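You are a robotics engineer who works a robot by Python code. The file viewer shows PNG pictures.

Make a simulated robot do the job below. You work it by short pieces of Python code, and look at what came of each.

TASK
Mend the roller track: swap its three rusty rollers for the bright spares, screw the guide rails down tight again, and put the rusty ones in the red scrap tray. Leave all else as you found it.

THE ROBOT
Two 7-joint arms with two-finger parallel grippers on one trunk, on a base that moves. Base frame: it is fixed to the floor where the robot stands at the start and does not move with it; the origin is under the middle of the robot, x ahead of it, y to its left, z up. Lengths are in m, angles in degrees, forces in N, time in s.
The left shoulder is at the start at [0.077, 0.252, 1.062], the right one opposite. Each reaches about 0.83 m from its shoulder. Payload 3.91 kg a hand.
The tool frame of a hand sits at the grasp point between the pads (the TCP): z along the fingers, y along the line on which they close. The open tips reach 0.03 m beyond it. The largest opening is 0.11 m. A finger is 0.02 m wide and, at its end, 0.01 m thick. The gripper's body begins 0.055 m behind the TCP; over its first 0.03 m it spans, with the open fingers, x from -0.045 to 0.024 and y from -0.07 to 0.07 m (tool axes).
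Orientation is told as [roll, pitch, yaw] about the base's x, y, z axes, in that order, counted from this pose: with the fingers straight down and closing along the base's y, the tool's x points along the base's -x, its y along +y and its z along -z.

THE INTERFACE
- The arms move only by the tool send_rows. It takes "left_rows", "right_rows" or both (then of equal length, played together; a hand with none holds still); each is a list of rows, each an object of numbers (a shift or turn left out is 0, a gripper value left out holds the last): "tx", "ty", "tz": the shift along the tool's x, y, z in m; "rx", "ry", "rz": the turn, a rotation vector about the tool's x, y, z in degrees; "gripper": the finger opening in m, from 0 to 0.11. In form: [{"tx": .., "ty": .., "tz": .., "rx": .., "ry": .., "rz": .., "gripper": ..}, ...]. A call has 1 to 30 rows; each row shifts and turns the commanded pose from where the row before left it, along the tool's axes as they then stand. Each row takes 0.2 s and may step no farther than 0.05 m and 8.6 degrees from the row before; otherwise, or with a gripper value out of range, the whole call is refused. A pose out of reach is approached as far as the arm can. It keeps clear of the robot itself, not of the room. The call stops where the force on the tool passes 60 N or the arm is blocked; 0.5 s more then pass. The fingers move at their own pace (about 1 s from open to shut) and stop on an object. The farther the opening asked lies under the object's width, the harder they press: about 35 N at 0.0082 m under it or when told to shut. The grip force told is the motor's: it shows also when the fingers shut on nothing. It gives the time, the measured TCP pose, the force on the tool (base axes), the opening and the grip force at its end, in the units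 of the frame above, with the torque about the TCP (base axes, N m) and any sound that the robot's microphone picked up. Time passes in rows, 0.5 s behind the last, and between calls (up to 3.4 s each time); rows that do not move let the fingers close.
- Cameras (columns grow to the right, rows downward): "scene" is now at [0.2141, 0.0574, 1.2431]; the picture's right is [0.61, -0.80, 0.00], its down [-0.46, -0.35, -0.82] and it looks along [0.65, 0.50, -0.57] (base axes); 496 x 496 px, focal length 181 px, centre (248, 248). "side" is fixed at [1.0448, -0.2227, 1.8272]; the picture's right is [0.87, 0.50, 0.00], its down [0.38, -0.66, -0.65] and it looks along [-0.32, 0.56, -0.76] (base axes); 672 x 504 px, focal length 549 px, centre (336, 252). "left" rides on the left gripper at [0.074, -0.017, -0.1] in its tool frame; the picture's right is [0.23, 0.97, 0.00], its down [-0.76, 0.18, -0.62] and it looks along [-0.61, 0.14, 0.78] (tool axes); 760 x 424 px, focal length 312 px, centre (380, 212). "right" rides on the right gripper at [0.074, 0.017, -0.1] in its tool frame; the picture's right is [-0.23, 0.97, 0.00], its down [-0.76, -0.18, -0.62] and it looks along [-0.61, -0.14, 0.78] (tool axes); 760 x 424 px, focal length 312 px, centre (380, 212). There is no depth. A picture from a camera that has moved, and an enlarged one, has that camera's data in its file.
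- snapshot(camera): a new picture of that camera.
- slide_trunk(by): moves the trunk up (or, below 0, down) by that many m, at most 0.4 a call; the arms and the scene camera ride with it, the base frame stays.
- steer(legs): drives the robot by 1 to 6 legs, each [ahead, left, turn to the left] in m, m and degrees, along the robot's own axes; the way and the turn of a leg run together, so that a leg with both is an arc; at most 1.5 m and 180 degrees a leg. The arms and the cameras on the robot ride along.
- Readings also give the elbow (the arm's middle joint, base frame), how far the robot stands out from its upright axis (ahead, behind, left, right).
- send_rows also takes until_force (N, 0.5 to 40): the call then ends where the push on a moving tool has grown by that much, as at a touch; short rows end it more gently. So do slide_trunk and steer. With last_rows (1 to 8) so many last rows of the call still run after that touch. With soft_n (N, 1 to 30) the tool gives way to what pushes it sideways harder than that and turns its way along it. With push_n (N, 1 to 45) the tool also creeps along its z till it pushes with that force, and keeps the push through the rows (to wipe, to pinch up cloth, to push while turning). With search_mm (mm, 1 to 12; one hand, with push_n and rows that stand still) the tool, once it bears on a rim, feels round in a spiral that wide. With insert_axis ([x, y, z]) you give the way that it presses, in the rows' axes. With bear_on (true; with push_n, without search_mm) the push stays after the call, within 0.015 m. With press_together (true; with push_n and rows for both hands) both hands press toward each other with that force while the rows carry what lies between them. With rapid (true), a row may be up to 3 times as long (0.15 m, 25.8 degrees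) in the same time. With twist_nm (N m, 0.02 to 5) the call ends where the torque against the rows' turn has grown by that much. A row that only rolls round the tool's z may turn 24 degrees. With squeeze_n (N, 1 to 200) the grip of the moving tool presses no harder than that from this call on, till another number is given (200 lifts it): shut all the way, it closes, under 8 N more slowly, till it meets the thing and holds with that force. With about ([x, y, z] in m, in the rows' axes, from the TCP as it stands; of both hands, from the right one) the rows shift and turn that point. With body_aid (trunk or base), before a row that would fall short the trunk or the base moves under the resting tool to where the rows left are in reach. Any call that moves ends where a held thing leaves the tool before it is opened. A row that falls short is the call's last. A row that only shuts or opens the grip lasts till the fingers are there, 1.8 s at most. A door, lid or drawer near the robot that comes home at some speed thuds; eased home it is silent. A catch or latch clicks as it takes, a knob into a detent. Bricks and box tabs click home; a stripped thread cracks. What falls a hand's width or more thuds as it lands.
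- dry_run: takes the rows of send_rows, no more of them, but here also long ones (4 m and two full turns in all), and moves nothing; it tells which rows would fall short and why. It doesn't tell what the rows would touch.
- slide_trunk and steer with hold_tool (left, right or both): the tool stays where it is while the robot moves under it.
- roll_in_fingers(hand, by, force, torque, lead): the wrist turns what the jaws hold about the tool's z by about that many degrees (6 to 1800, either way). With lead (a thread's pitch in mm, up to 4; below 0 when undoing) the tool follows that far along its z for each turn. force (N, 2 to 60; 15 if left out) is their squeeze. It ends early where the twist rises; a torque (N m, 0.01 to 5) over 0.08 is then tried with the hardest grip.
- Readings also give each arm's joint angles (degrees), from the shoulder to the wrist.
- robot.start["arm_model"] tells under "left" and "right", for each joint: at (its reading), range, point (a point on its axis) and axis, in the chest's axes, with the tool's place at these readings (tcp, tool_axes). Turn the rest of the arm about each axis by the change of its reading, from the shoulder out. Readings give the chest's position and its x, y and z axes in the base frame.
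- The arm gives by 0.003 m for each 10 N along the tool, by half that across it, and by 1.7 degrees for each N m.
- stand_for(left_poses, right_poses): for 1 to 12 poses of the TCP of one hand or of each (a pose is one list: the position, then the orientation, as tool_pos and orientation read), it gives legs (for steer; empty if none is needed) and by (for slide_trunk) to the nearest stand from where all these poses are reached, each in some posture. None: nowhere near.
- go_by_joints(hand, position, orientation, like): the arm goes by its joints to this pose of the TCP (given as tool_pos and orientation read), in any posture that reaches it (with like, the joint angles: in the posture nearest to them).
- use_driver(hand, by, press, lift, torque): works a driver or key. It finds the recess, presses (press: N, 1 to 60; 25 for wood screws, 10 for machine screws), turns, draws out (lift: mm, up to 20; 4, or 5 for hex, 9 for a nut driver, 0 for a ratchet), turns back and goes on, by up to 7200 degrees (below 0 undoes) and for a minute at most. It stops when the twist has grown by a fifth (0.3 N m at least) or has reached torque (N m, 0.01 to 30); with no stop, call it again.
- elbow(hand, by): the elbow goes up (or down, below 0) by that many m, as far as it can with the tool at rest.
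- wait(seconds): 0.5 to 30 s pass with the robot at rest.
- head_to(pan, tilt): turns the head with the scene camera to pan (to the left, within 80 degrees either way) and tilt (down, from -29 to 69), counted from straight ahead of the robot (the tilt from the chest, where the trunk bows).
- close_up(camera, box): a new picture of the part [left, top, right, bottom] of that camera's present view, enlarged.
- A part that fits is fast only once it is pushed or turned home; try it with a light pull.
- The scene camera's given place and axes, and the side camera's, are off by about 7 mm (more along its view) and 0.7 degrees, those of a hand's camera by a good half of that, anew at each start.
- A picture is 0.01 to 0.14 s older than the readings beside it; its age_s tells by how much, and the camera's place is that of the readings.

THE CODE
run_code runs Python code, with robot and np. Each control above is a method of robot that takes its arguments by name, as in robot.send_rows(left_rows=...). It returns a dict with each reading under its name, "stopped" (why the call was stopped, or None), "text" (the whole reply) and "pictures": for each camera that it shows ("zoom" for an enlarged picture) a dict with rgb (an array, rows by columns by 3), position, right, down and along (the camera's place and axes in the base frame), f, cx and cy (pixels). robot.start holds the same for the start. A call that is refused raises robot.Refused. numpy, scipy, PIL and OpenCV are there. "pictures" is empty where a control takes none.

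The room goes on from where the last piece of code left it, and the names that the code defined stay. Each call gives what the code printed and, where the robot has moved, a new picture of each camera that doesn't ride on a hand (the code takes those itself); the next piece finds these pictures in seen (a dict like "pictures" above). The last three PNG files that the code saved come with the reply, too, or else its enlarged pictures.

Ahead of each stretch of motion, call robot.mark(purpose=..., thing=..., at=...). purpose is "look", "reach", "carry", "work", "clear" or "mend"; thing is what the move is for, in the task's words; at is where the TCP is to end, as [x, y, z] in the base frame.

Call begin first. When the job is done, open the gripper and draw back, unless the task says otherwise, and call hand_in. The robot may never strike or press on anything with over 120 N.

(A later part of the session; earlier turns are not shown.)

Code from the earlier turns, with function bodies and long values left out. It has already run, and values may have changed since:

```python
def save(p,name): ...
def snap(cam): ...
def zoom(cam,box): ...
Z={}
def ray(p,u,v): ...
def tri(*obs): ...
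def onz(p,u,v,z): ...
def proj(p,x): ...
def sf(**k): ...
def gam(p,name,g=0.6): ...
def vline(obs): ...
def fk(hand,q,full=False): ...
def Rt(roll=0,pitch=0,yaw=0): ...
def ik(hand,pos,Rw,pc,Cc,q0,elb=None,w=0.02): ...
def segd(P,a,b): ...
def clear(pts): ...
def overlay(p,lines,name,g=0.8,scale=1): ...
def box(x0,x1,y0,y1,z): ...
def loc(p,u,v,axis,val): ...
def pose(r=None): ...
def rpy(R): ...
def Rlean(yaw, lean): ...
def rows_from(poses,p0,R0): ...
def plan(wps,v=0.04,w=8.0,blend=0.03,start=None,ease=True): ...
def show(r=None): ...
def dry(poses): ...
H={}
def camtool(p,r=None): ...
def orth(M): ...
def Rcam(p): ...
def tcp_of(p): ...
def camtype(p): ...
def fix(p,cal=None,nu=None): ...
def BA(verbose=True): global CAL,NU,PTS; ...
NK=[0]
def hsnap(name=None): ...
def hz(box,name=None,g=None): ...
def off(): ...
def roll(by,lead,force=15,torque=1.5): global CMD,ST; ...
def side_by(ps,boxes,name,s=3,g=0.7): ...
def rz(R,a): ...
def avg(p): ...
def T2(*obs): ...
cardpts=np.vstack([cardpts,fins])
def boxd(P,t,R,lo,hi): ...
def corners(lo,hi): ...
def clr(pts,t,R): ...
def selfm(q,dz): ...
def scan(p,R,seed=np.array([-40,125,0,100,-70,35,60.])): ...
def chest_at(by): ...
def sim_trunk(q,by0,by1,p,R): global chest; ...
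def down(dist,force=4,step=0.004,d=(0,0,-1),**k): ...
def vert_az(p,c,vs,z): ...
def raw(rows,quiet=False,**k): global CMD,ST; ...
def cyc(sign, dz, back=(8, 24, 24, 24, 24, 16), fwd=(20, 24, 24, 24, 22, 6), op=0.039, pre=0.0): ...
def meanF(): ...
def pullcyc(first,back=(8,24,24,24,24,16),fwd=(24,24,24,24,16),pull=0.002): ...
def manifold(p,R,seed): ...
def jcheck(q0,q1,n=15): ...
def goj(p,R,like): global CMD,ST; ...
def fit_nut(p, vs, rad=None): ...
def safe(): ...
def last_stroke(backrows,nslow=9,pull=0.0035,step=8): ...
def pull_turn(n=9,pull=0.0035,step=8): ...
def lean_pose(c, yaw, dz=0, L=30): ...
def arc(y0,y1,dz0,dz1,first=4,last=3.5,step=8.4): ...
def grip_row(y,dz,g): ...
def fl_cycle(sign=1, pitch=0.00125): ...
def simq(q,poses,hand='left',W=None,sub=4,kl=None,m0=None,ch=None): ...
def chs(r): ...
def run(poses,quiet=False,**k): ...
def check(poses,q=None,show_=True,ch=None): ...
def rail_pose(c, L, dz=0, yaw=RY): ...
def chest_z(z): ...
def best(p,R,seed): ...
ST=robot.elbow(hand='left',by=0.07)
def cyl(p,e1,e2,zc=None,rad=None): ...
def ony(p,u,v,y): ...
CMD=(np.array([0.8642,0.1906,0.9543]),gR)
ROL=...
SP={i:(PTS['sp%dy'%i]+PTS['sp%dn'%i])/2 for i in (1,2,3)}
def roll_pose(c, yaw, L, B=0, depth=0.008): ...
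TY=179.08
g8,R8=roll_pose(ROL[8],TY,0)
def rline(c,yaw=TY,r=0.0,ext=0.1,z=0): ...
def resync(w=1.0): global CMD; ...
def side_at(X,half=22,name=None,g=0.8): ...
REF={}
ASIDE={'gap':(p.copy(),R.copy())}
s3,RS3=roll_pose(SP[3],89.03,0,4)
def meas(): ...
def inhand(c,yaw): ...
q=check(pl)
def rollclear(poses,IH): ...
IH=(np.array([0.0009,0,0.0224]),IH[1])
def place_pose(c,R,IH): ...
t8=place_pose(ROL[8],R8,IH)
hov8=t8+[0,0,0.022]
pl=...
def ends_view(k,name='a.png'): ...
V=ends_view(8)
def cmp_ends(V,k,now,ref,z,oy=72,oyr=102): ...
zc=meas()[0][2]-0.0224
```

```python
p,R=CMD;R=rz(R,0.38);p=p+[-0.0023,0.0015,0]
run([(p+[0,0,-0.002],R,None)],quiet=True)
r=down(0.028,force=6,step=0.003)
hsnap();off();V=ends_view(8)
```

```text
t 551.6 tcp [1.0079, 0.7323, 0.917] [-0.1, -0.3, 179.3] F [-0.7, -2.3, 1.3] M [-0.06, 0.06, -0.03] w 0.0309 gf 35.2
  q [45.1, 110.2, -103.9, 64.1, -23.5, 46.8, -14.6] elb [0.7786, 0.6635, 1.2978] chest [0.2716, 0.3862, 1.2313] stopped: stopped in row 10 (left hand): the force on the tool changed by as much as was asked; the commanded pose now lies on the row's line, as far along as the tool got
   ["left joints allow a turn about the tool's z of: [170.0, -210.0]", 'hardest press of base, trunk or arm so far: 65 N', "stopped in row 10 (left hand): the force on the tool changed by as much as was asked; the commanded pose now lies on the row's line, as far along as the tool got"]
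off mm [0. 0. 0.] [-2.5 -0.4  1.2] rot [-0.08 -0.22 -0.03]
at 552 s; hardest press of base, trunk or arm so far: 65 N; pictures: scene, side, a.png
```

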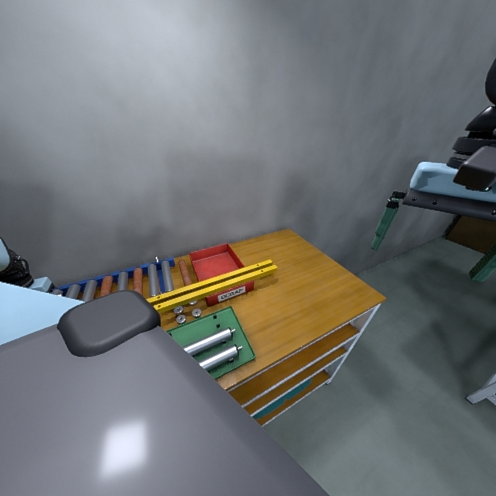

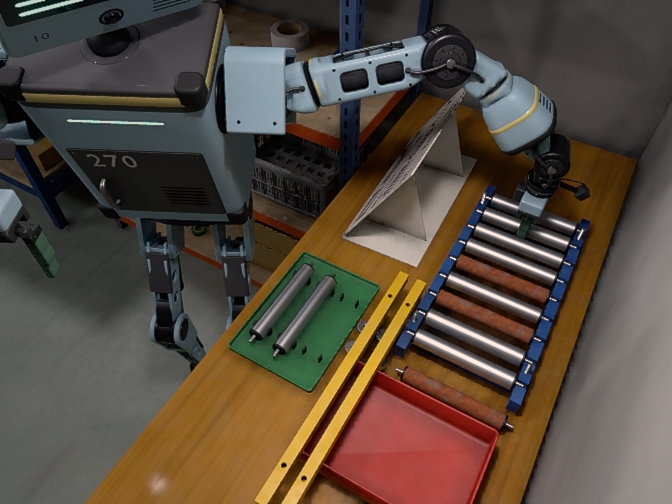

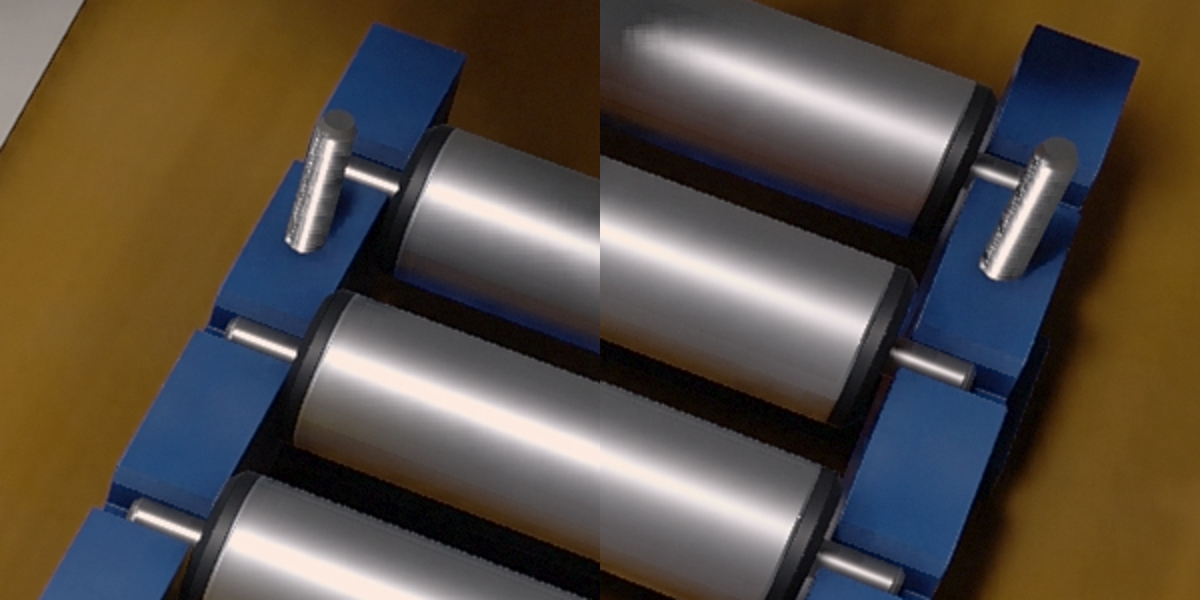

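```python
resync(0.5)
g5,R5=roll_pose(ROL[5],TY,0)
robot.mark(purpose='reach',thing='middle rusty roller',at=list(g5))
p,R=CMD
pl=[(p,R,0.042)]+plan([(p+[0,0,0.055],R),(g5+[0,0,0.06],R5),(g5+[0,0,0.035],R5)],blend=0.025,v=0.035)
q=check(pl);check(plan([(g5,R5)],start=(g5+[0,0,0.035],R5),v=0.02),q)
r=run(pl);print(safe())
P_=hsnap();off();resync(0.5)
overlay(fix(dict(P_,cmd=meas())),[(rline(ROL[k]),'lime') for k in (4,5,6)],'b.png',scale=1)
check(plan([(g5,R5)],v=0.02))
V=ends_view(8)
```

```text
n 10 clear [0.059 0.176 0.162 0.089] at [0 9 2 0] ens [0.059, 0.059, 0.041] err 0.0 q [ 20. 117. -67.  84. -39.  43.  15.] elb [0.786 0.611 1.352] margin J2 27
n 4 clear [0.077 0.169 0.192 0.089] at [3 3 0 0] ens [0.077, 0.077, 0.067] err 0.0 q [ 19. 112. -67.  82. -41.  40.  16.] elb [0.796 0.61  1.328] margin J2 31
t 554.7 tcp [1.0076, 0.5681, 0.9512] [-0.1, 0.3, 179.3] F [-0.2, -0.8, 0.0] M [0.03, 0.0, 0.0] w 0.0421 gf 0.1
  q [19.2, 117.0, -67.1, 84.3, -38.1, 41.8, 15.0] elb [0.7868, 0.6089, 1.3502] chest [0.2716, 0.3866, 1.2314] stopped: None
   ["left joints allow a turn about the tool's z of: [200.0, -220.0]", 'hardest press of base, trunk or arm so far: 65 N']
[0.0942 0.1752 0.1923 0.0895]
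off mm [ 0.3  1.9 -0.8] [0.8 0.7 0.1] rot [ 0.16 -0.39  0.25]
n 4 clear [0.077 0.169 0.193 0.089] at [3 3 0 3] ens [0.077, 0.077, 0.067] err 0.0 q [ 18. 113. -67.  82. -40.  40.  16.] elb [0.797 0.608 1.329] margin J2 31
at 555 s; hardest press of base, trunk or arm so far: 65 N; pictures: scene, side, b.png, a.png
```

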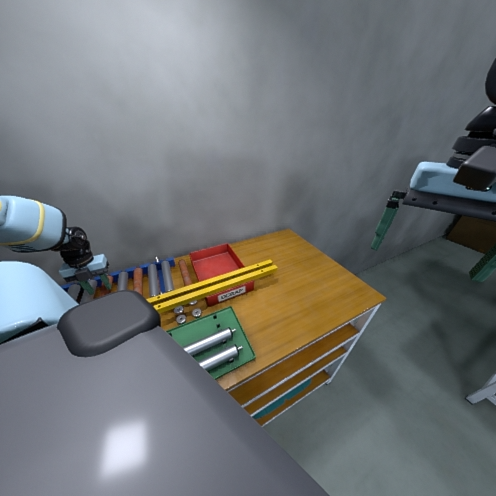

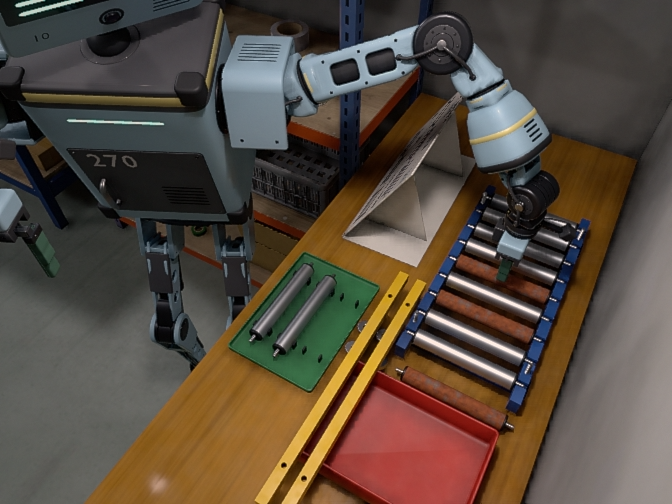

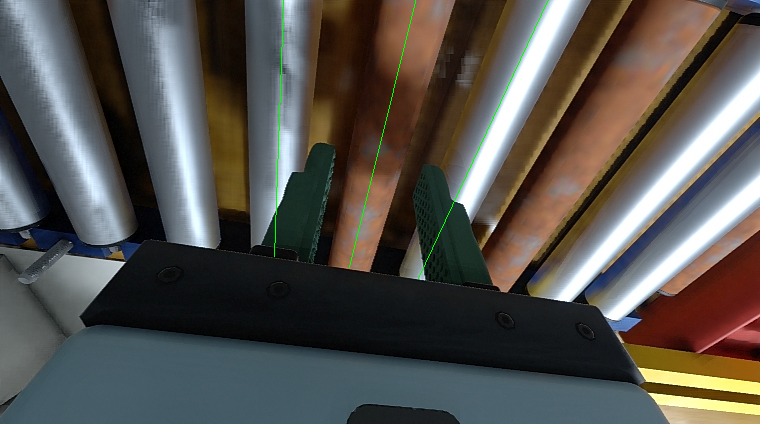

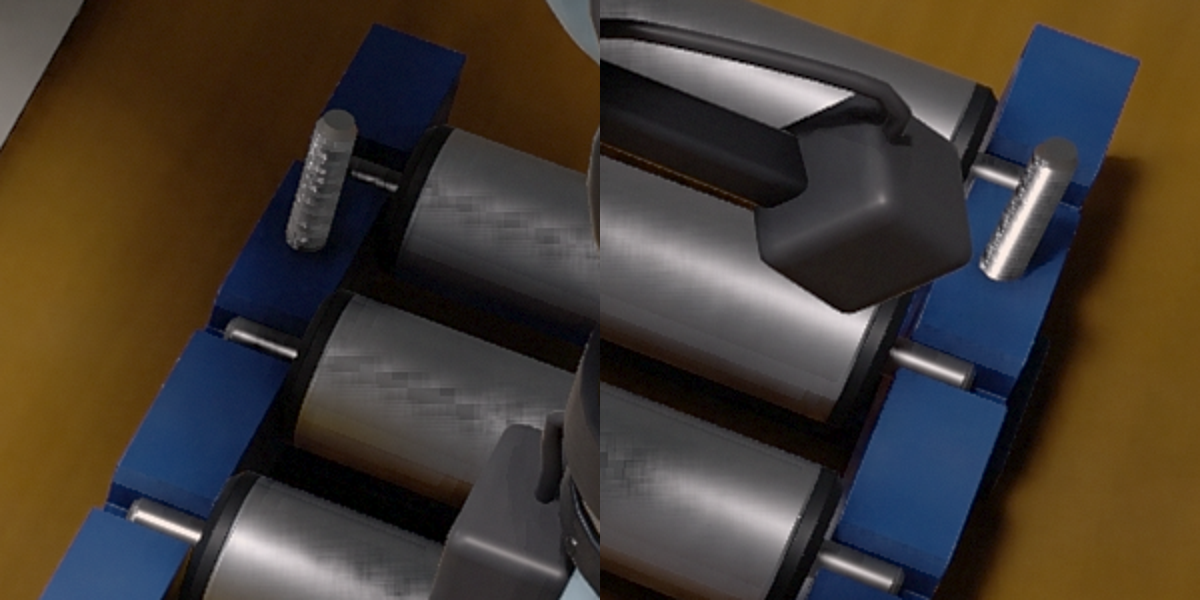

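```python
r=run(plan([(g5,R5)],v=0.02),quiet=True)
run([(g5,R5,0.0),(g5,R5,None),(g5,R5,None),(g5,R5,None)]);print(meanF())
hsnap();off();IH=inhand(ROL[5],TY);IH=(IH[0]*[1,0,1],IH[1]);print(IH)
_,RS3=roll_pose(SP[3],89.03,0,4);t3=place_pose(SP[3],RS3,IH)
robot.mark(purpose='carry',thing='middle rusty roller: out of the track, into the emptied cradle',at=list(t3))
r=run([(g5+[0,0,0.005*k],R5,None) for k in range(1,6)],until_force=12)
hov=t3+[0,0,0.07]
pl=plan([([1.0,0.555,0.995],R5),([0.95,0.40,1.0],Rt(yaw=150)),([0.80,0.31,0.998],Rt(yaw=100)),(t3+[0,0,0.10],RS3),(hov,RS3)],blend=0.04,v=0.035)
q=check(pl);check(plan([(t3,RS3)],start=(hov,RS3),v=0.02),q);print(rollclear(pl,IH))
for x_ in simq(ST['left_joint angles'],pl,kl=0)[::3]: print('   ',x_[0].round(),x_[1][3].round(3))
```

```text
t 557.0 tcp [1.007, 0.5667, 0.9163] [0.2, 0.1, 179.3] F [-0.3, 1.2, 0.4] M [0.02, 0.06, 0.0] w 0.031 gf 34.9
  q [17.7, 112.5, -66.8, 82.3, -39.1, 39.3, 15.3] elb [0.7977, 0.6085, 1.3277] chest [0.2718, 0.3865, 1.2314] stopped: None
   ["left joints allow a turn about the tool's z of: [200.0, -220.0]", 'hardest press of base, trunk or arm so far: 65 N']
[0.26 0.   0.05]
off mm [-0.3  0.5 -0.7] [-1.9  1.6 -0.3] rot [-0.2  -0.18  0.19]
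(array([0.001 , 0.    , 0.0215]), array([-1.    , -0.0036, -0.0025]))
t 558.5 tcp [1.007, 0.5649, 0.9417] [0.2, 0.2, 179.2] F [0.1, -0.2, -2.6] M [-0.02, -0.01, 0.01] w 0.031 gf 34.6
  q [18.8, 115.9, -67.1, 84.0, -38.0, 41.0, 14.9] elb [0.7921, 0.6084, 1.348] chest [0.2721, 0.3867, 1.2314] stopped: None
   ["left joints allow a turn about the tool's z of: [200.0, -220.0]", 'hardest press of base, trunk or arm so far: 65 N']
n 17 clear [0.097 0.152 0.192 0.091] at [0 4 1 0] ens [0.097, 0.097, 0.033] err 0.0 q [-13. 134. -12. 133. -78.  30.  14.] elb [0.785 0.462 1.412] margin J4 11
n 6 clear [0.131 0.189 0.227 0.384] at [5 0 0 0] ens [0.124, 0.099, 0.112] err 0.0 q [-31. 135.  -7. 128. -96.  22.  30.] elb [0.805 0.413 1.364] margin J4 11
0.08847106542856954
    [ 19. 118. -67.  85. -38.  42.  15.] [0.786 0.608 1.359]
    [ 15. 125. -56.  96. -42.  43.  17.] [0.774 0.588 1.396]
    [  7. 127. -40. 104. -51.  42.  18.] [0.78  0.554 1.404]
    [  4. 130. -32. 116. -59.  39.  13.] [0.775 0.537 1.418]
    [ -1. 133. -21. 126. -68.  37.  10.] [0.772 0.507 1.428]
    [-11. 134. -13. 133. -76.  31.  13.] [0.781 0.47  1.418]
at 559 s; hardest press of base, trunk or arm so far: 65 N; pictures: scene, side
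```

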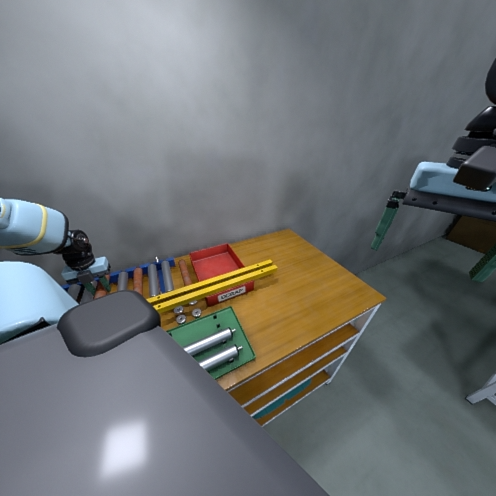

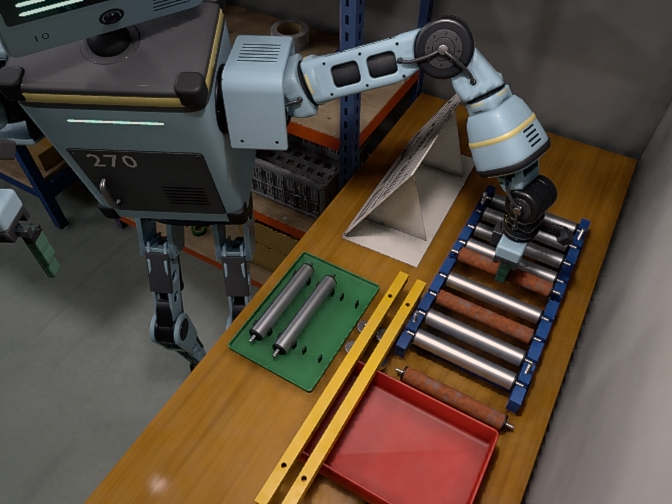

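```python
r=run(pl);print(safe())
hsnap();off();resync(0.5)
pl=plan([(t3+[0,0,0.012],RS3)],v=0.022);check(pl)
if not r['stopped'] and safe()[0]>0.11:
    run(pl,quiet=True);print(safe())
    down(0.022,force=5,step=0.003)
    hsnap('a.png');off()
    Z['g']=zoom('side',[215,235,395,400]);gam(Z['g'],'b.png',0.8)
```

```text
t 562.4 tcp [0.741, 0.3019, 0.9599] [4.3, 0.2, 89.1] F [-0.3, 0.2, -3.2] M [0.0, 0.03, 0.0] w 0.031 gf 35.3
  q [-13.1, 130.9, -11.5, 132.4, -80.0, 32.7, 14.9] elb [0.7898, 0.4771, 1.4034] chest [0.2704, 0.3861, 1.2324] stopped: None
   ["left joints allow a turn about the tool's z of: [190.0, -170.0]", 'hardest press of base, trunk or arm so far: 65 N']
[0.1376 0.1898 0.2276 0.3828]
off mm [ 1.5 -0.7 -0.8] [ 1.1  0.5 -0.4] rot [-0.23  0.22  0.08]
n 5 clear [0.125 0.189 0.228 0.383] at [4 0 0 0] ens [0.125, 0.102, 0.107] err 0.0 q [-28. 131.  -7. 129. -93.  27.  26.] elb [0.808 0.437 1.365] margin J4 12
[0.126  0.19   0.2265 0.3837]
t 565.4 tcp [0.7409, 0.3017, 0.8926] [3.7, 0.0, 88.7] F [0.5, -0.1, -2.8] M [-0.01, -0.03, -0.03] w 0.031 gf 34.7
  q [-30.5, 131.1, -5.9, 128.0, -96.2, 25.6, 29.0] elb [0.8111, 0.4287, 1.3568] chest [0.2709, 0.3874, 1.2314] stopped: stopped in row 6 (left hand): the force on the tool changed by as much as was asked; the commanded pose now lies on the row's line, as far along as the tool got
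   ["left joints allow a turn about the tool's z of: [210.0, -150.0]", 'hardest press of base, trunk or arm so far: 65 N', "stopped in row 6 (left hand): the force on the tool changed by as much as was asked; the commanded pose now lies on the row's line, as far along as the tool got"]
off mm [0. 0. 0.] [-0.9  0.6  0.2] rot [0.01 0.11 0.22]
at 565 s; hardest press of base, trunk or arm so far: 65 N; pictures: scene, side, a.png, b.png
```

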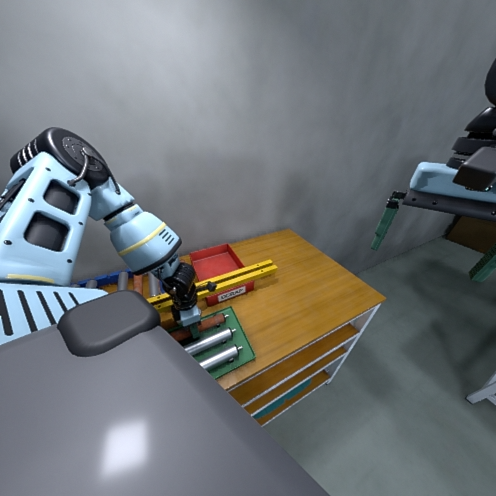

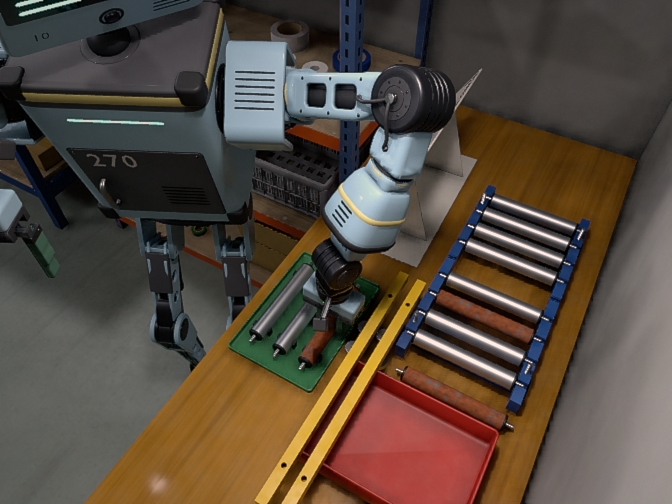

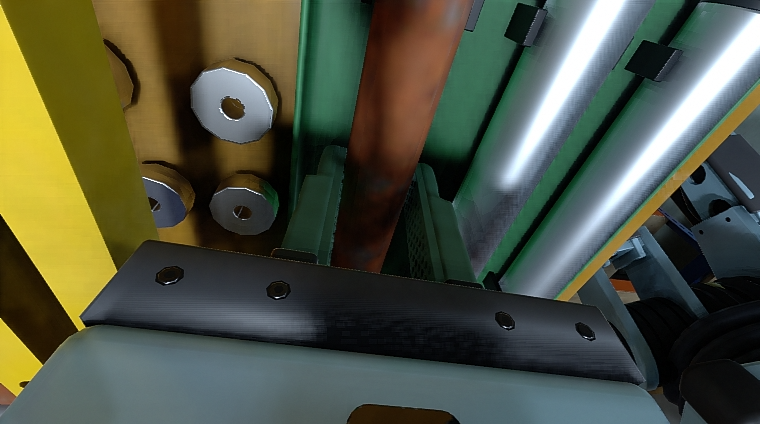

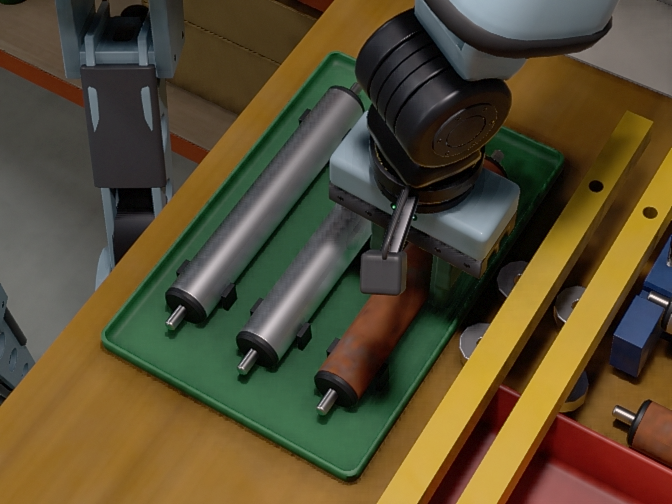

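```python
resync(0.5)
p,R=CMD;ASIDE['c3']=(p.copy(),R.copy())
s2,RS2=roll_pose(SP[2],89.08,20,6,0.005);hov=s2+[0.004,0,0.04]
robot.mark(purpose='reach',thing='bright spare roller',at=list(s2))
pl=[(p-[0,0,0.0012],R,None),(p-[0,0,0.0012],R,0.042)]+plan([(p+[0.003,0,0.05],R),(hov+[0.005,0,0.015],RS2),(hov,RS2)],blend=0.02,v=0.03)
q=check(pl);check(plan([(s2,RS2)],start=(hov,RS2),v=0.02),q)
r=run(pl);print(safe())
P_=hsnap();off();resync(0.5)
overlay(fix(dict(P_,cmd=meas())),[(rline(SP[i],89.03,ext=0.1176),'red') for i in (1,2,3)],'b.png',scale=1)
check(plan([(s2,RS2)],v=0.02))
```

```text
n 9 clear [0.124 0.19  0.227 0.382] at [0 3 0 3] ens [0.124, 0.104, 0.106] err 0.0 q [-35. 143.   8. 127. -66.  44.  19.] elb [0.779 0.36  1.378] margin J2 4
n 4 clear [0.199 0.22  0.227 0.436] at [3 3 0 0] ens [0.166, 0.146, 0.182] err 0.0 q [-43. 145.  10. 124. -70.  40.  23.] elb [0.783 0.335 1.347] margin J2 2
t 567.8 tcp [0.6841, 0.2949, 0.9324] [6.5, -20.0, 87.2] F [0.2, -0.7, 0.8] M [0.03, 0.0, 0.03] w 0.0421 gf 0.0
  q [-36.7, 133.6, 15.5, 127.8, -73.7, 53.9, 24.4] elb [0.8085, 0.3909, 1.3464] chest [0.2708, 0.3853, 1.2312] stopped: None
   ["left joints allow a turn about the tool's z of: [200.0, -150.0]", 'hardest press of base, trunk or arm so far: 65 N']
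[0.1744 0.2193 0.2288 0.4358]
off mm [-0.6  1.4 -0.1] [-1.7  1.4  0.1] rot [-0.16  0.04  0.34]
n 4 clear [0.173 0.22  0.229 0.436] at [2 0 0 0] ens [0.164, 0.144, 0.156] err 0.0 q [-45. 136.  16. 125. -78.  49.  27.] elb [0.808 0.369 1.322] margin J2 11
at 568 s; hardest press of base, trunk or arm so far: 65 N; pictures: scene, side, b.png
```

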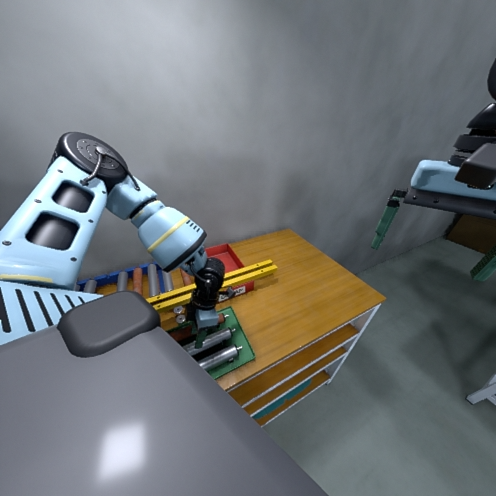

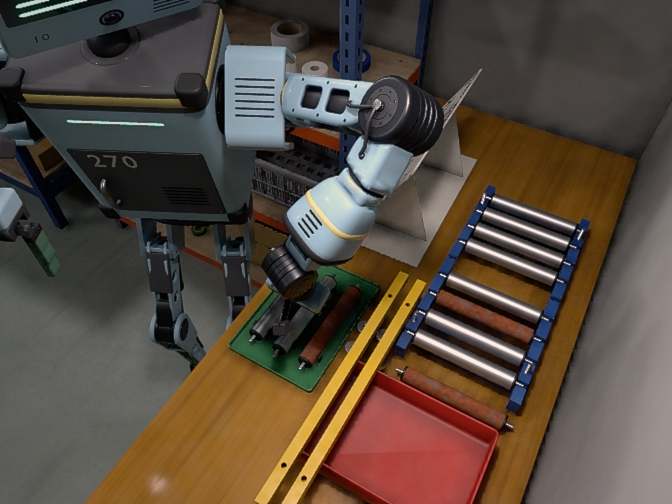

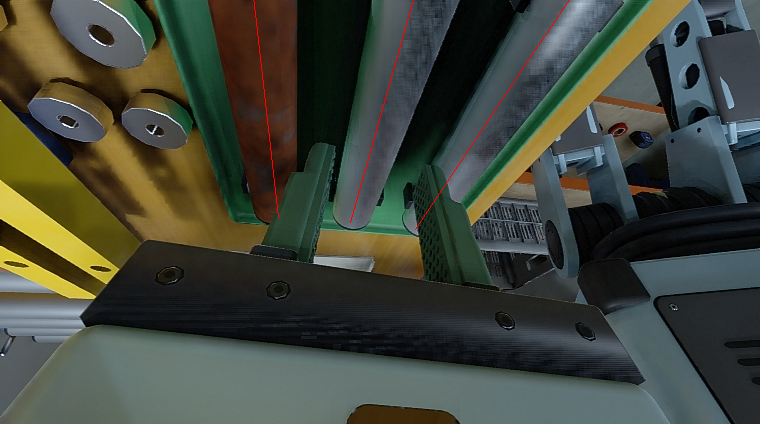

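```python
r=run(plan([(s2,RS2)],v=0.018),quiet=True);print(safe(),r['left_ft_force'])
run([(s2,RS2,0.0),(s2,RS2,None),(s2,RS2,None),(s2,RS2,None)]);print(meanF())
hsnap();off();IH=inhand(SP[2],89.08);print(IH);IH=(IH[0]*[1,0,1],IH[1])
_,R5=roll_pose(ROL[5],TY,20);t5=place_pose(ROL[5],R5,IH)
robot.mark(purpose='carry',thing='bright spare roller: into the middle empty slot',at=list(t5))
r=run([(s2+[0,0,0.005*k],RS2,None) for k in range(1,5)],until_force=12)
hov=t5+[0,0,0.022]
pl=plan([(s2+[0.01,0,0.10],RS2),([0.86,0.33,1.0],Rlean(120,-20)),([0.99,0.47,1.0],Rlean(168,-20)),([t5[0],t5[1]-0.01,0.99],R5),(t5+[0,0,0.05],R5),(hov,R5)],blend=0.04,v=0.035)
q=check(pl);check(plan([(t5,R5)],start=(hov,R5),v=0.02),q);print(rollclear(pl,IH))
for x_ in simq(ST['left_joint angles'],pl,kl=2,m0=13)[::3]: print('   ',x_[0].round(),x_[1][3].round(3))
```

```text
[0.1738 0.2218 0.2291 0.4382] [0.2, 0.5, 0.9]
t 570.1 tcp [0.6805, 0.2919, 0.8924] [6.5, -19.8, 86.7] F [0.3, 0.6, -0.4] M [-0.04, 0.0, -0.09] w 0.0311 gf 34.5
  q [-44.9, 136.2, 16.6, 124.8, -77.5, 48.9, 26.7] elb [0.8092, 0.3684, 1.3206] chest [0.2711, 0.385, 1.2312] stopped: None
   ["left joints allow a turn about the tool's z of: [200.0, -150.0]", 'hardest press of base, trunk or arm so far: 65 N']
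[-0.15 -0.43  0.12]
off mm [-0.2 -1.6 -0.1] [-0.8 -0.9 -0.3] rot [-0.11  0.07 -0.08]
(array([-0.0013, -0.0005,  0.0252]), array([-0.9402,  0.0023,  0.3407]))
t 571.4 tcp [0.6813, 0.2919, 0.9115] [6.4, -19.7, 87.0] F [0.2, 0.1, -2.8] M [0.0, -0.01, 0.01] w 0.0311 gf 35.1
  q [-42.8, 134.4, 17.4, 125.8, -76.3, 51.9, 26.0] elb [0.8111, 0.3842, 1.3353] chest [0.2703, 0.3868, 1.233] stopped: None
   ["left joints allow a turn about the tool's z of: [200.0, -150.0]", 'hardest press of base, trunk or arm so far: 65 N']
n 19 clear [0.084 0.175 0.199 0.041] at [18 10 16 16] ens [0.083, 0.069, 0.081] err 0.0 q [ 12. 101. -49.  56. -42.  77.  10.] elb [0.814 0.602 1.266] margin J2 14
n 3 clear [0.07  0.188 0.199 0.041] at [2 2 0 0] ens [0.07, 0.07, 0.059] err 0.0 q [ 12.  97. -47.  54. -45.  77.  10.] elb [0.815 0.603 1.247] margin J6 38
0.08499085927651394
    [-39. 133.  17. 127. -75.  54.  25.] [0.809 0.394 1.342]
    [-21. 125.  10. 125. -67.  67.  19.] [0.809 0.471 1.368]
    [-13. 118.  -1. 110. -65.  73.  16.] [0.814 0.516 1.352]
    [ -0. 113. -17.  96. -60.  76.  18.] [0.811 0.559 1.337]
    [  8. 110. -32.  80. -51.  77.  18.] [0.808 0.582 1.326]
    [ 13. 108. -47.  63. -41.  79.  13.] [0.807 0.598 1.308]
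    [ 12. 101. -49.  56. -42.  77.  10.] [0.814 0.602 1.266]
at 571 s; hardest press of base, trunk or arm so far: 65 N; pictures: scene, side
```

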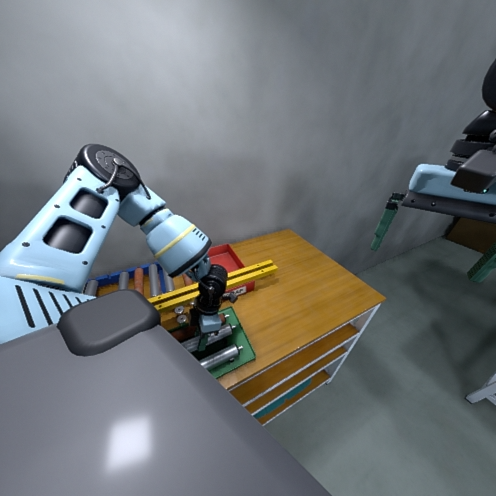

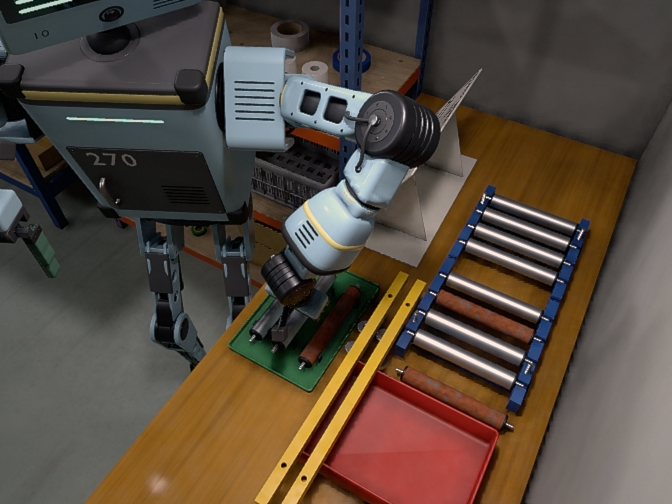

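```python
r=run(pl);print(safe())
hsnap();off();t,R=meas();c=t+R@IH[0];print(c,R@IH[1],c-ROL[5])
V=ends_view(5,'a.png')
side_by(REF[5],[(186,72,486,372)]*2,'b.png',2)
```

```text
t 575.5 tcp [1.0148, 0.5657, 0.9397] [-0.2, -20.1, 179.2] F [-0.5, 0.4, -2.9] M [0.03, -0.06, -0.01] w 0.0311 gf 35.0
  q [12.8, 100.8, -49.8, 57.1, -42.4, 76.7, 10.6] elb [0.8149, 0.6019, 1.2659] chest [0.2705, 0.3872, 1.233] stopped: None
   ["left joints allow a turn about the tool's z of: [180.0, -200.0]", 'hardest press of base, trunk or arm so far: 65 N']
[0.0825 0.1901 0.1984 0.043 ]
off mm [-2.3 -0.4 -0.6] [-1.6 -0.8 -0. ] rot [0.22 0.08 0.01]
[1.0053 0.5657 0.9167] [-0.9999  0.0132  0.003 ] [-0.002  -0.0005  0.0217]
at 576 s; hardest press of base, trunk or arm so far: 65 N; pictures: scene, side, a.png, b.png
```

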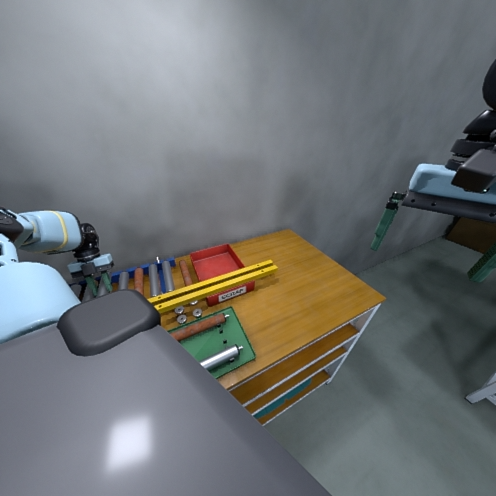

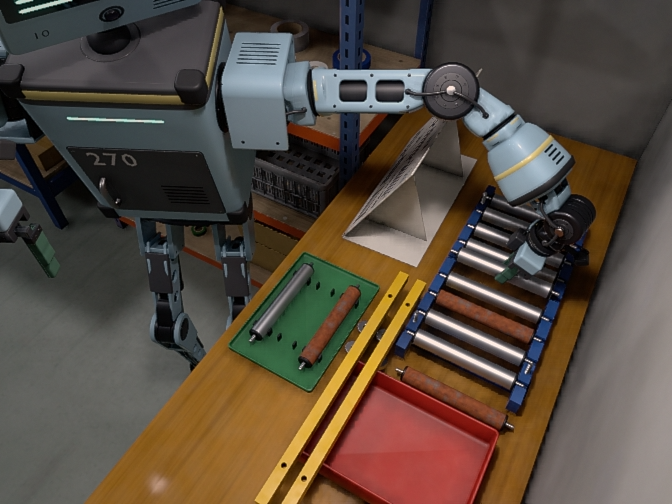

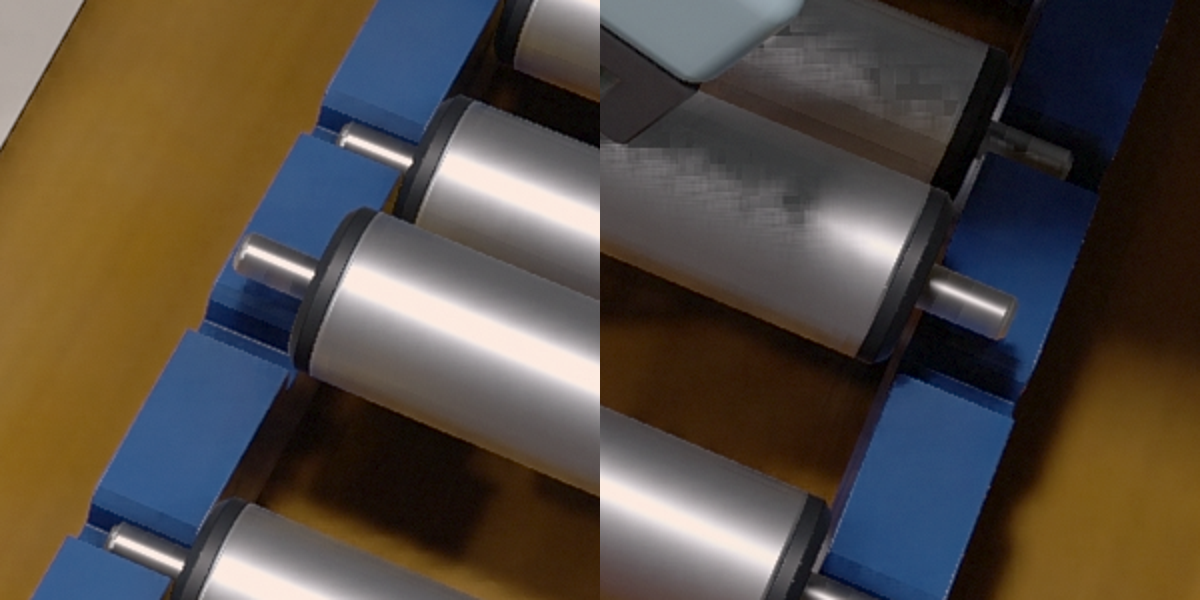

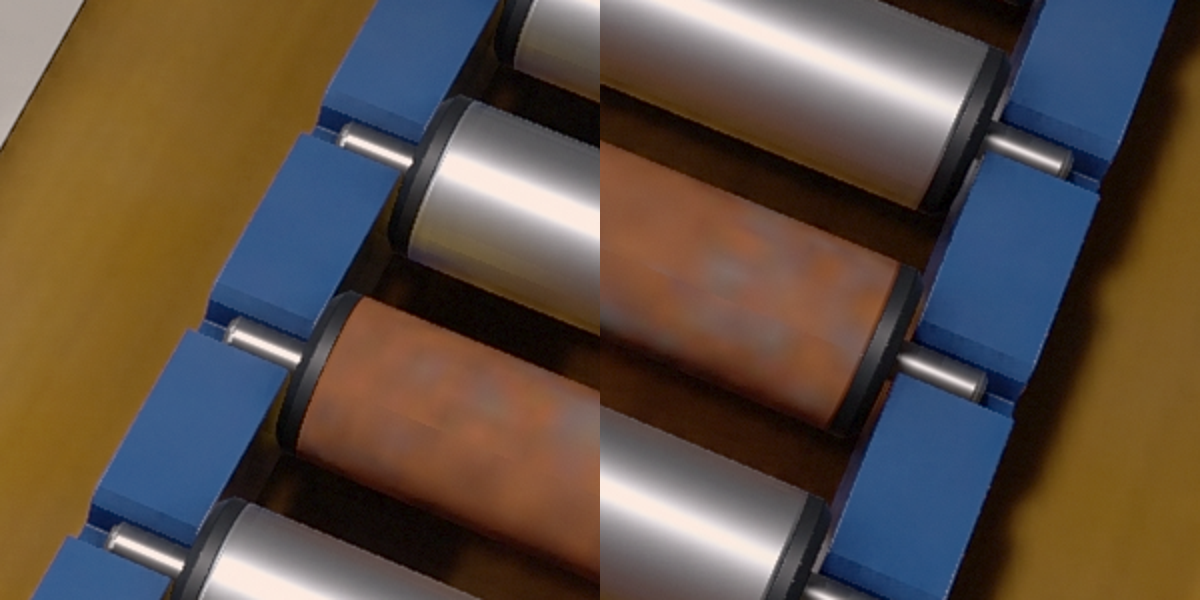

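```python
d=cmp_ends(V,5,[((381+308)/2,(213+373)/2),((931+856)/2,(187+358)/2)],[((365+297)/2,(297+453)/2),((897+829)/2,(261+429)/2)],c[2],oyr=72)
def seat(d,k):
    p,R=CMD;m=d.mean(0);dy=np.degrees((d[1,1]-d[0,1])/0.195)
    print('corr',-m,-dy)
    R=rz(R,-0.8*dy);p=p+[-m[0],-m[1],0]
    run([(p+[0,0,-0.002],R,None)],quiet=True)
    r=down(0.028,force=6,step=0.003)
    hsnap();off();t,R=meas();print(t+R@IH[0]-ROL[k]);return ends_view(k)
print(d)
```

```text
[0.908  0.5682 0.9167] [0.9096 0.5675 0.895 ] [-1.6  0.7]
[1.1039 0.5638 0.9167] [1.1048 0.5646 0.895 ] [-0.9 -0.9]
[[-0.0016  0.0007]
 [-0.0009 -0.0009]]
at 576 s; hardest press of base, trunk or arm so far: 65 N; pictures: none, as the robot has not moved
```

```python
V=seat(np.array([[-0.0014,0.0],[-0.0014,-0.0006]]),5)
```

```text
corr [0.0014 0.0003] 0.17629470619409943
t 577.4 tcp [1.0186, 0.5681, 0.9428] [-0.5, -19.9, 179.3] F [-0.3, 1.4, 19.2] M [0.06, 0.01, 0.01] w 0.0001 gf 27.6
  q [12.5, 99.9, -48.2, 55.2, -43.9, 78.0, 10.6] elb [0.8133, 0.6024, 1.2654] chest [0.2692, 0.3884, 1.2342] stopped: stopped in row 5 (left hand): the force on the tool changed by as much as was asked; the commanded pose now lies on the row's line, as far along as the tool got
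   ["left joints allow a turn about the tool's z of: [180.0, -190.0]", 'hardest press of base, trunk or arm so far: 65 N', "stopped in row 5 (left hand): the force on the tool changed by as much as was asked; the commanded pose now lies on the row's line, as far along as the tool got"]
off mm [0. 0. 0.] [-0.6 -2.   1. ] rot [ 0.02 -0.03  0.02]
[0.0012 0.0012 0.025 ]
at 578 s; hardest press of base, trunk or arm so far: 65 N; pictures: scene, side, a.png
```

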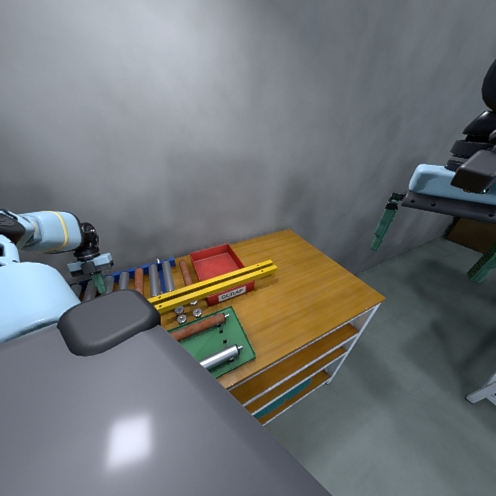

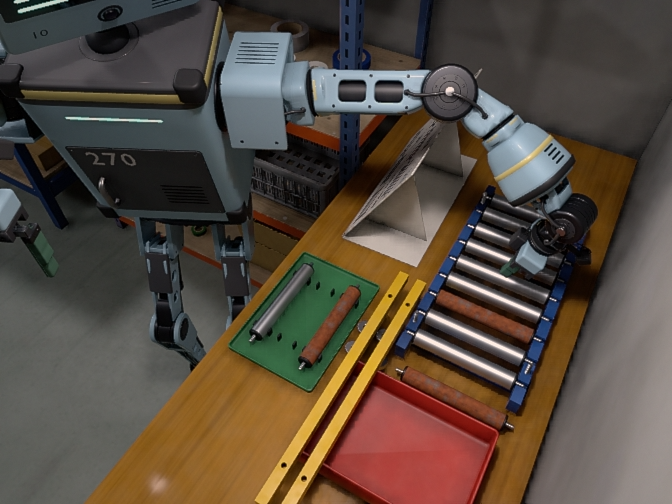

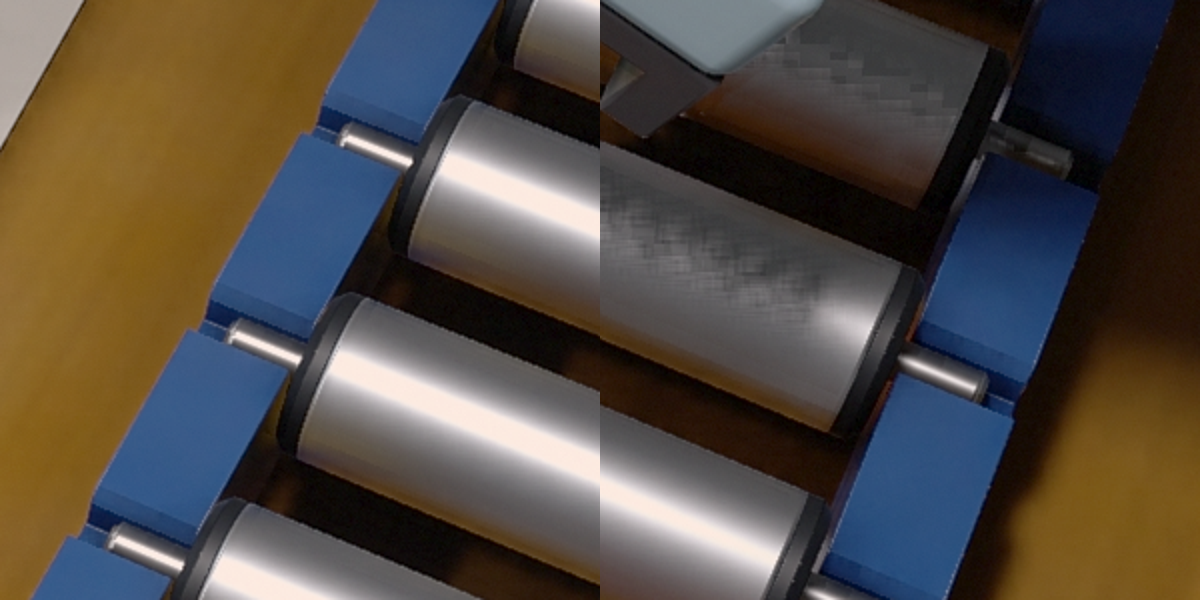

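```python
import inspect
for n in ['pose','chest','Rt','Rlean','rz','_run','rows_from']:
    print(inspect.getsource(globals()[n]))
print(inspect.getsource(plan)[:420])
show(); print(CMD, safe())
p3,R3=roll_pose(ROL[3],TY,20,0,0.009); print(p3,rpy(R3))
p,R=CMD
pl=plan([(p+[0.008,0,0.035],R,0.042),(p3-R3[:,2]*0.045,R3,0.042)])
q=check(pl)
print([np.round(x[0],3) for x in pl])
```

```text
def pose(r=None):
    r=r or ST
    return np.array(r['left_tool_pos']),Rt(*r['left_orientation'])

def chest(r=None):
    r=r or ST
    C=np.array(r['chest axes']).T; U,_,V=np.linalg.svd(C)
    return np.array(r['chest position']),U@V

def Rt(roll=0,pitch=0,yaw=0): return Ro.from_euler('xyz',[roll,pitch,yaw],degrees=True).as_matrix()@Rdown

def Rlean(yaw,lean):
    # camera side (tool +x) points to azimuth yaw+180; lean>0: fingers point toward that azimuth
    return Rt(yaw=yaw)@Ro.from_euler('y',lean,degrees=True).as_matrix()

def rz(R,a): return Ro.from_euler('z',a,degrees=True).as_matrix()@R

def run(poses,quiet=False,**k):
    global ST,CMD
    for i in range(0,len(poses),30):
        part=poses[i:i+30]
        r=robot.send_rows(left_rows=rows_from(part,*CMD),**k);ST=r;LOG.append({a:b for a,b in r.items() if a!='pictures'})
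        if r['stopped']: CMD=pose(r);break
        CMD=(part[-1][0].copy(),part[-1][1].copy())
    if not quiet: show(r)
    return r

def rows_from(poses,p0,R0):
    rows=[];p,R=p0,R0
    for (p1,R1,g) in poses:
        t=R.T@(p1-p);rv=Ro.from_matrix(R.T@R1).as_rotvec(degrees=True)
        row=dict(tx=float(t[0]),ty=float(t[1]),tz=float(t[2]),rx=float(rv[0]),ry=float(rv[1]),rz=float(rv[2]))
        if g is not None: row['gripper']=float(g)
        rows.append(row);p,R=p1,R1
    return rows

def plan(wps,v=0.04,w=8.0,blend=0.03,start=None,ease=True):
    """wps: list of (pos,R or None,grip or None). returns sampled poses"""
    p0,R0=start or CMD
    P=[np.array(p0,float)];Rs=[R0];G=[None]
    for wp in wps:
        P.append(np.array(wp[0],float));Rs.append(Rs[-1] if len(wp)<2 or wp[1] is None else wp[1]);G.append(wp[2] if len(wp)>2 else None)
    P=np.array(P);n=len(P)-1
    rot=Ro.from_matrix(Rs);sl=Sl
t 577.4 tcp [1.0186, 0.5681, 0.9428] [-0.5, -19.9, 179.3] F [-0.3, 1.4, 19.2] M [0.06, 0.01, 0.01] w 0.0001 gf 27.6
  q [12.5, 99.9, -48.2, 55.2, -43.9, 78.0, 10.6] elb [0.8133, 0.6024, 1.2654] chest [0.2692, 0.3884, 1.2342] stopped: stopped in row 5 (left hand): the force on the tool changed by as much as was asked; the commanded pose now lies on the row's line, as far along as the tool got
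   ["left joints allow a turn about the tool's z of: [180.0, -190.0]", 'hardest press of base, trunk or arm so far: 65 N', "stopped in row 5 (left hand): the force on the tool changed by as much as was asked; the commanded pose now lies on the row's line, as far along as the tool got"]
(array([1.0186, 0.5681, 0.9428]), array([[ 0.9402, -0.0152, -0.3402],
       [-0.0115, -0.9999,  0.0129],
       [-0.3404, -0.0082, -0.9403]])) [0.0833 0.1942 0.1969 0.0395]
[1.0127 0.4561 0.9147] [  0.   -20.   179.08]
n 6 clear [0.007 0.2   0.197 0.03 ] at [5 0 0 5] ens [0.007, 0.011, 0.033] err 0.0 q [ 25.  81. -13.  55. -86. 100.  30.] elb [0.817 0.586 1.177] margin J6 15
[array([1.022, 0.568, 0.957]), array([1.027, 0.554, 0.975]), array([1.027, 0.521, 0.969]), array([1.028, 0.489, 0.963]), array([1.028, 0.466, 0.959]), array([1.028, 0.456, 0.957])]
at 578 s; hardest press of base, trunk or arm so far: 65 N; pictures: none, as the robot has not moved
```

```python
def pm(p,R,seed,step=8):
    M=manifold(p,R,seed)
    for m in M[::step]: print(m[0].round(),m[1].round(3),m[2].round(3),round(m[3]))
q0=ST['left_joint angles']
print('here+3cm'); pm(CMD[0]+[0.01,0,0.03],CMD[1],q0)
print('r3'); pm(p3,R3,q0)
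```

```text
here+3cm
[ 170.  107. -139.   53. -105.  111.   18.] [0.792 0.631 1.15 ] [-0.024  0.21   0.183  0.03 ] 0
[ 153.  102. -136.   53.  -92.  105.   19.] [0.795 0.638 1.178] [0.004 0.21  0.181 0.03 ] 10
[ 135.   99. -128.   53.  -83.  100.   19.] [0.797 0.638 1.199] [0.025 0.21  0.181 0.03 ] 15
[ 117.   98. -116.   53.  -76.   97.   18.] [0.8   0.636 1.214] [0.039 0.21  0.182 0.03 ] 18
[  98.   97. -103.   53.  -72.   94.   17.] [0.801 0.634 1.224] [0.05  0.21  0.184 0.03 ] 21
[ 81.  96. -90.  53. -67.  92.  17.] [0.803 0.631 1.233] [0.058 0.21  0.186 0.03 ] 23
[ 63.  97. -76.  53. -63.  90.  16.] [0.805 0.627 1.242] [0.066 0.21  0.187 0.03 ] 25
[ 45.  98. -64.  53. -58.  88.  14.] [0.807 0.621 1.251] [0.075 0.21  0.19  0.03 ] 27
[ 26.  99. -52.  53. -52.  85.  13.] [0.81  0.613 1.263] [0.085 0.21  0.193 0.03 ] 30
[  8. 102. -44.  53. -42.  81.   9.] [0.814 0.598 1.278] [0.097 0.21  0.199 0.03 ] 34
[ -8. 107. -41.  53. -28.  78.   4.] [0.819 0.574 1.293] [0.107 0.21  0.207 0.03 ] 37
[-22. 112. -42.  53. -12.  75.  -3.] [0.825 0.544 1.302] [0.113 0.21  0.216 0.03 ] 35
[-34. 117. -46.  53.   4.  75. -11.] [0.829 0.511 1.302] [0.115 0.21  0.222 0.03 ] 30
[-45. 122. -52.  53.  21.  76. -19.] [0.833 0.479 1.293] [0.115 0.21  0.225 0.03 ] 21
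[-56. 126. -59.  53.  38.  80. -26.] [0.835 0.45  1.274] [0.112 0.21  0.226 0.03 ] 10
r3
[  22.   60.   23.   58. -123.  115.   27.] [0.79  0.565 1.077] [-0.052  0.222  0.208  0.045] 0
[  16.   67.   13.   58. -107.  107.   30.] [0.798 0.584 1.108] [-0.058  0.222  0.202  0.045] 8
[ 13.  75.   1.  58. -92.  99.  32.] [0.807 0.594 1.144] [-0.027  0.222  0.2    0.045] 16
[ 17.  81. -15.  58. -80.  92.  31.] [0.814 0.594 1.174] [0.003 0.222 0.201 0.045] 23
[ 28.  85. -33.  58. -73.  88.  30.] [0.818 0.59  1.19 ] [0.018 0.222 0.202 0.045] 27
[ 43.  86. -51.  58. -70.  86.  30.] [0.819 0.588 1.198] [0.026 0.222 0.203 0.045] 29
[ 58.  87. -68.  58. -68.  85.  29.] [0.821 0.586 1.203] [0.03  0.222 0.204 0.045] 30
[ 73.  87. -85.  58. -66.  84.  29.] [0.821 0.584 1.207] [0.034 0.222 0.205 0.045] 31
[  88.   87. -102.   58.  -65.   83.   29.] [0.822 0.582 1.211] [0.038 0.222 0.205 0.045] 32
[ 103.   86. -119.   58.  -63.   83.   28.] [0.823 0.58  1.215] [0.041 0.222 0.206 0.045] 28
[ 118.   86. -136.   58.  -60.   81.   27.] [0.824 0.577 1.22 ] [0.046 0.222 0.207 0.045] 11
at 578 s; hardest press of base, trunk or arm so far: 65 N; pictures: none, as the robot has not moved
```

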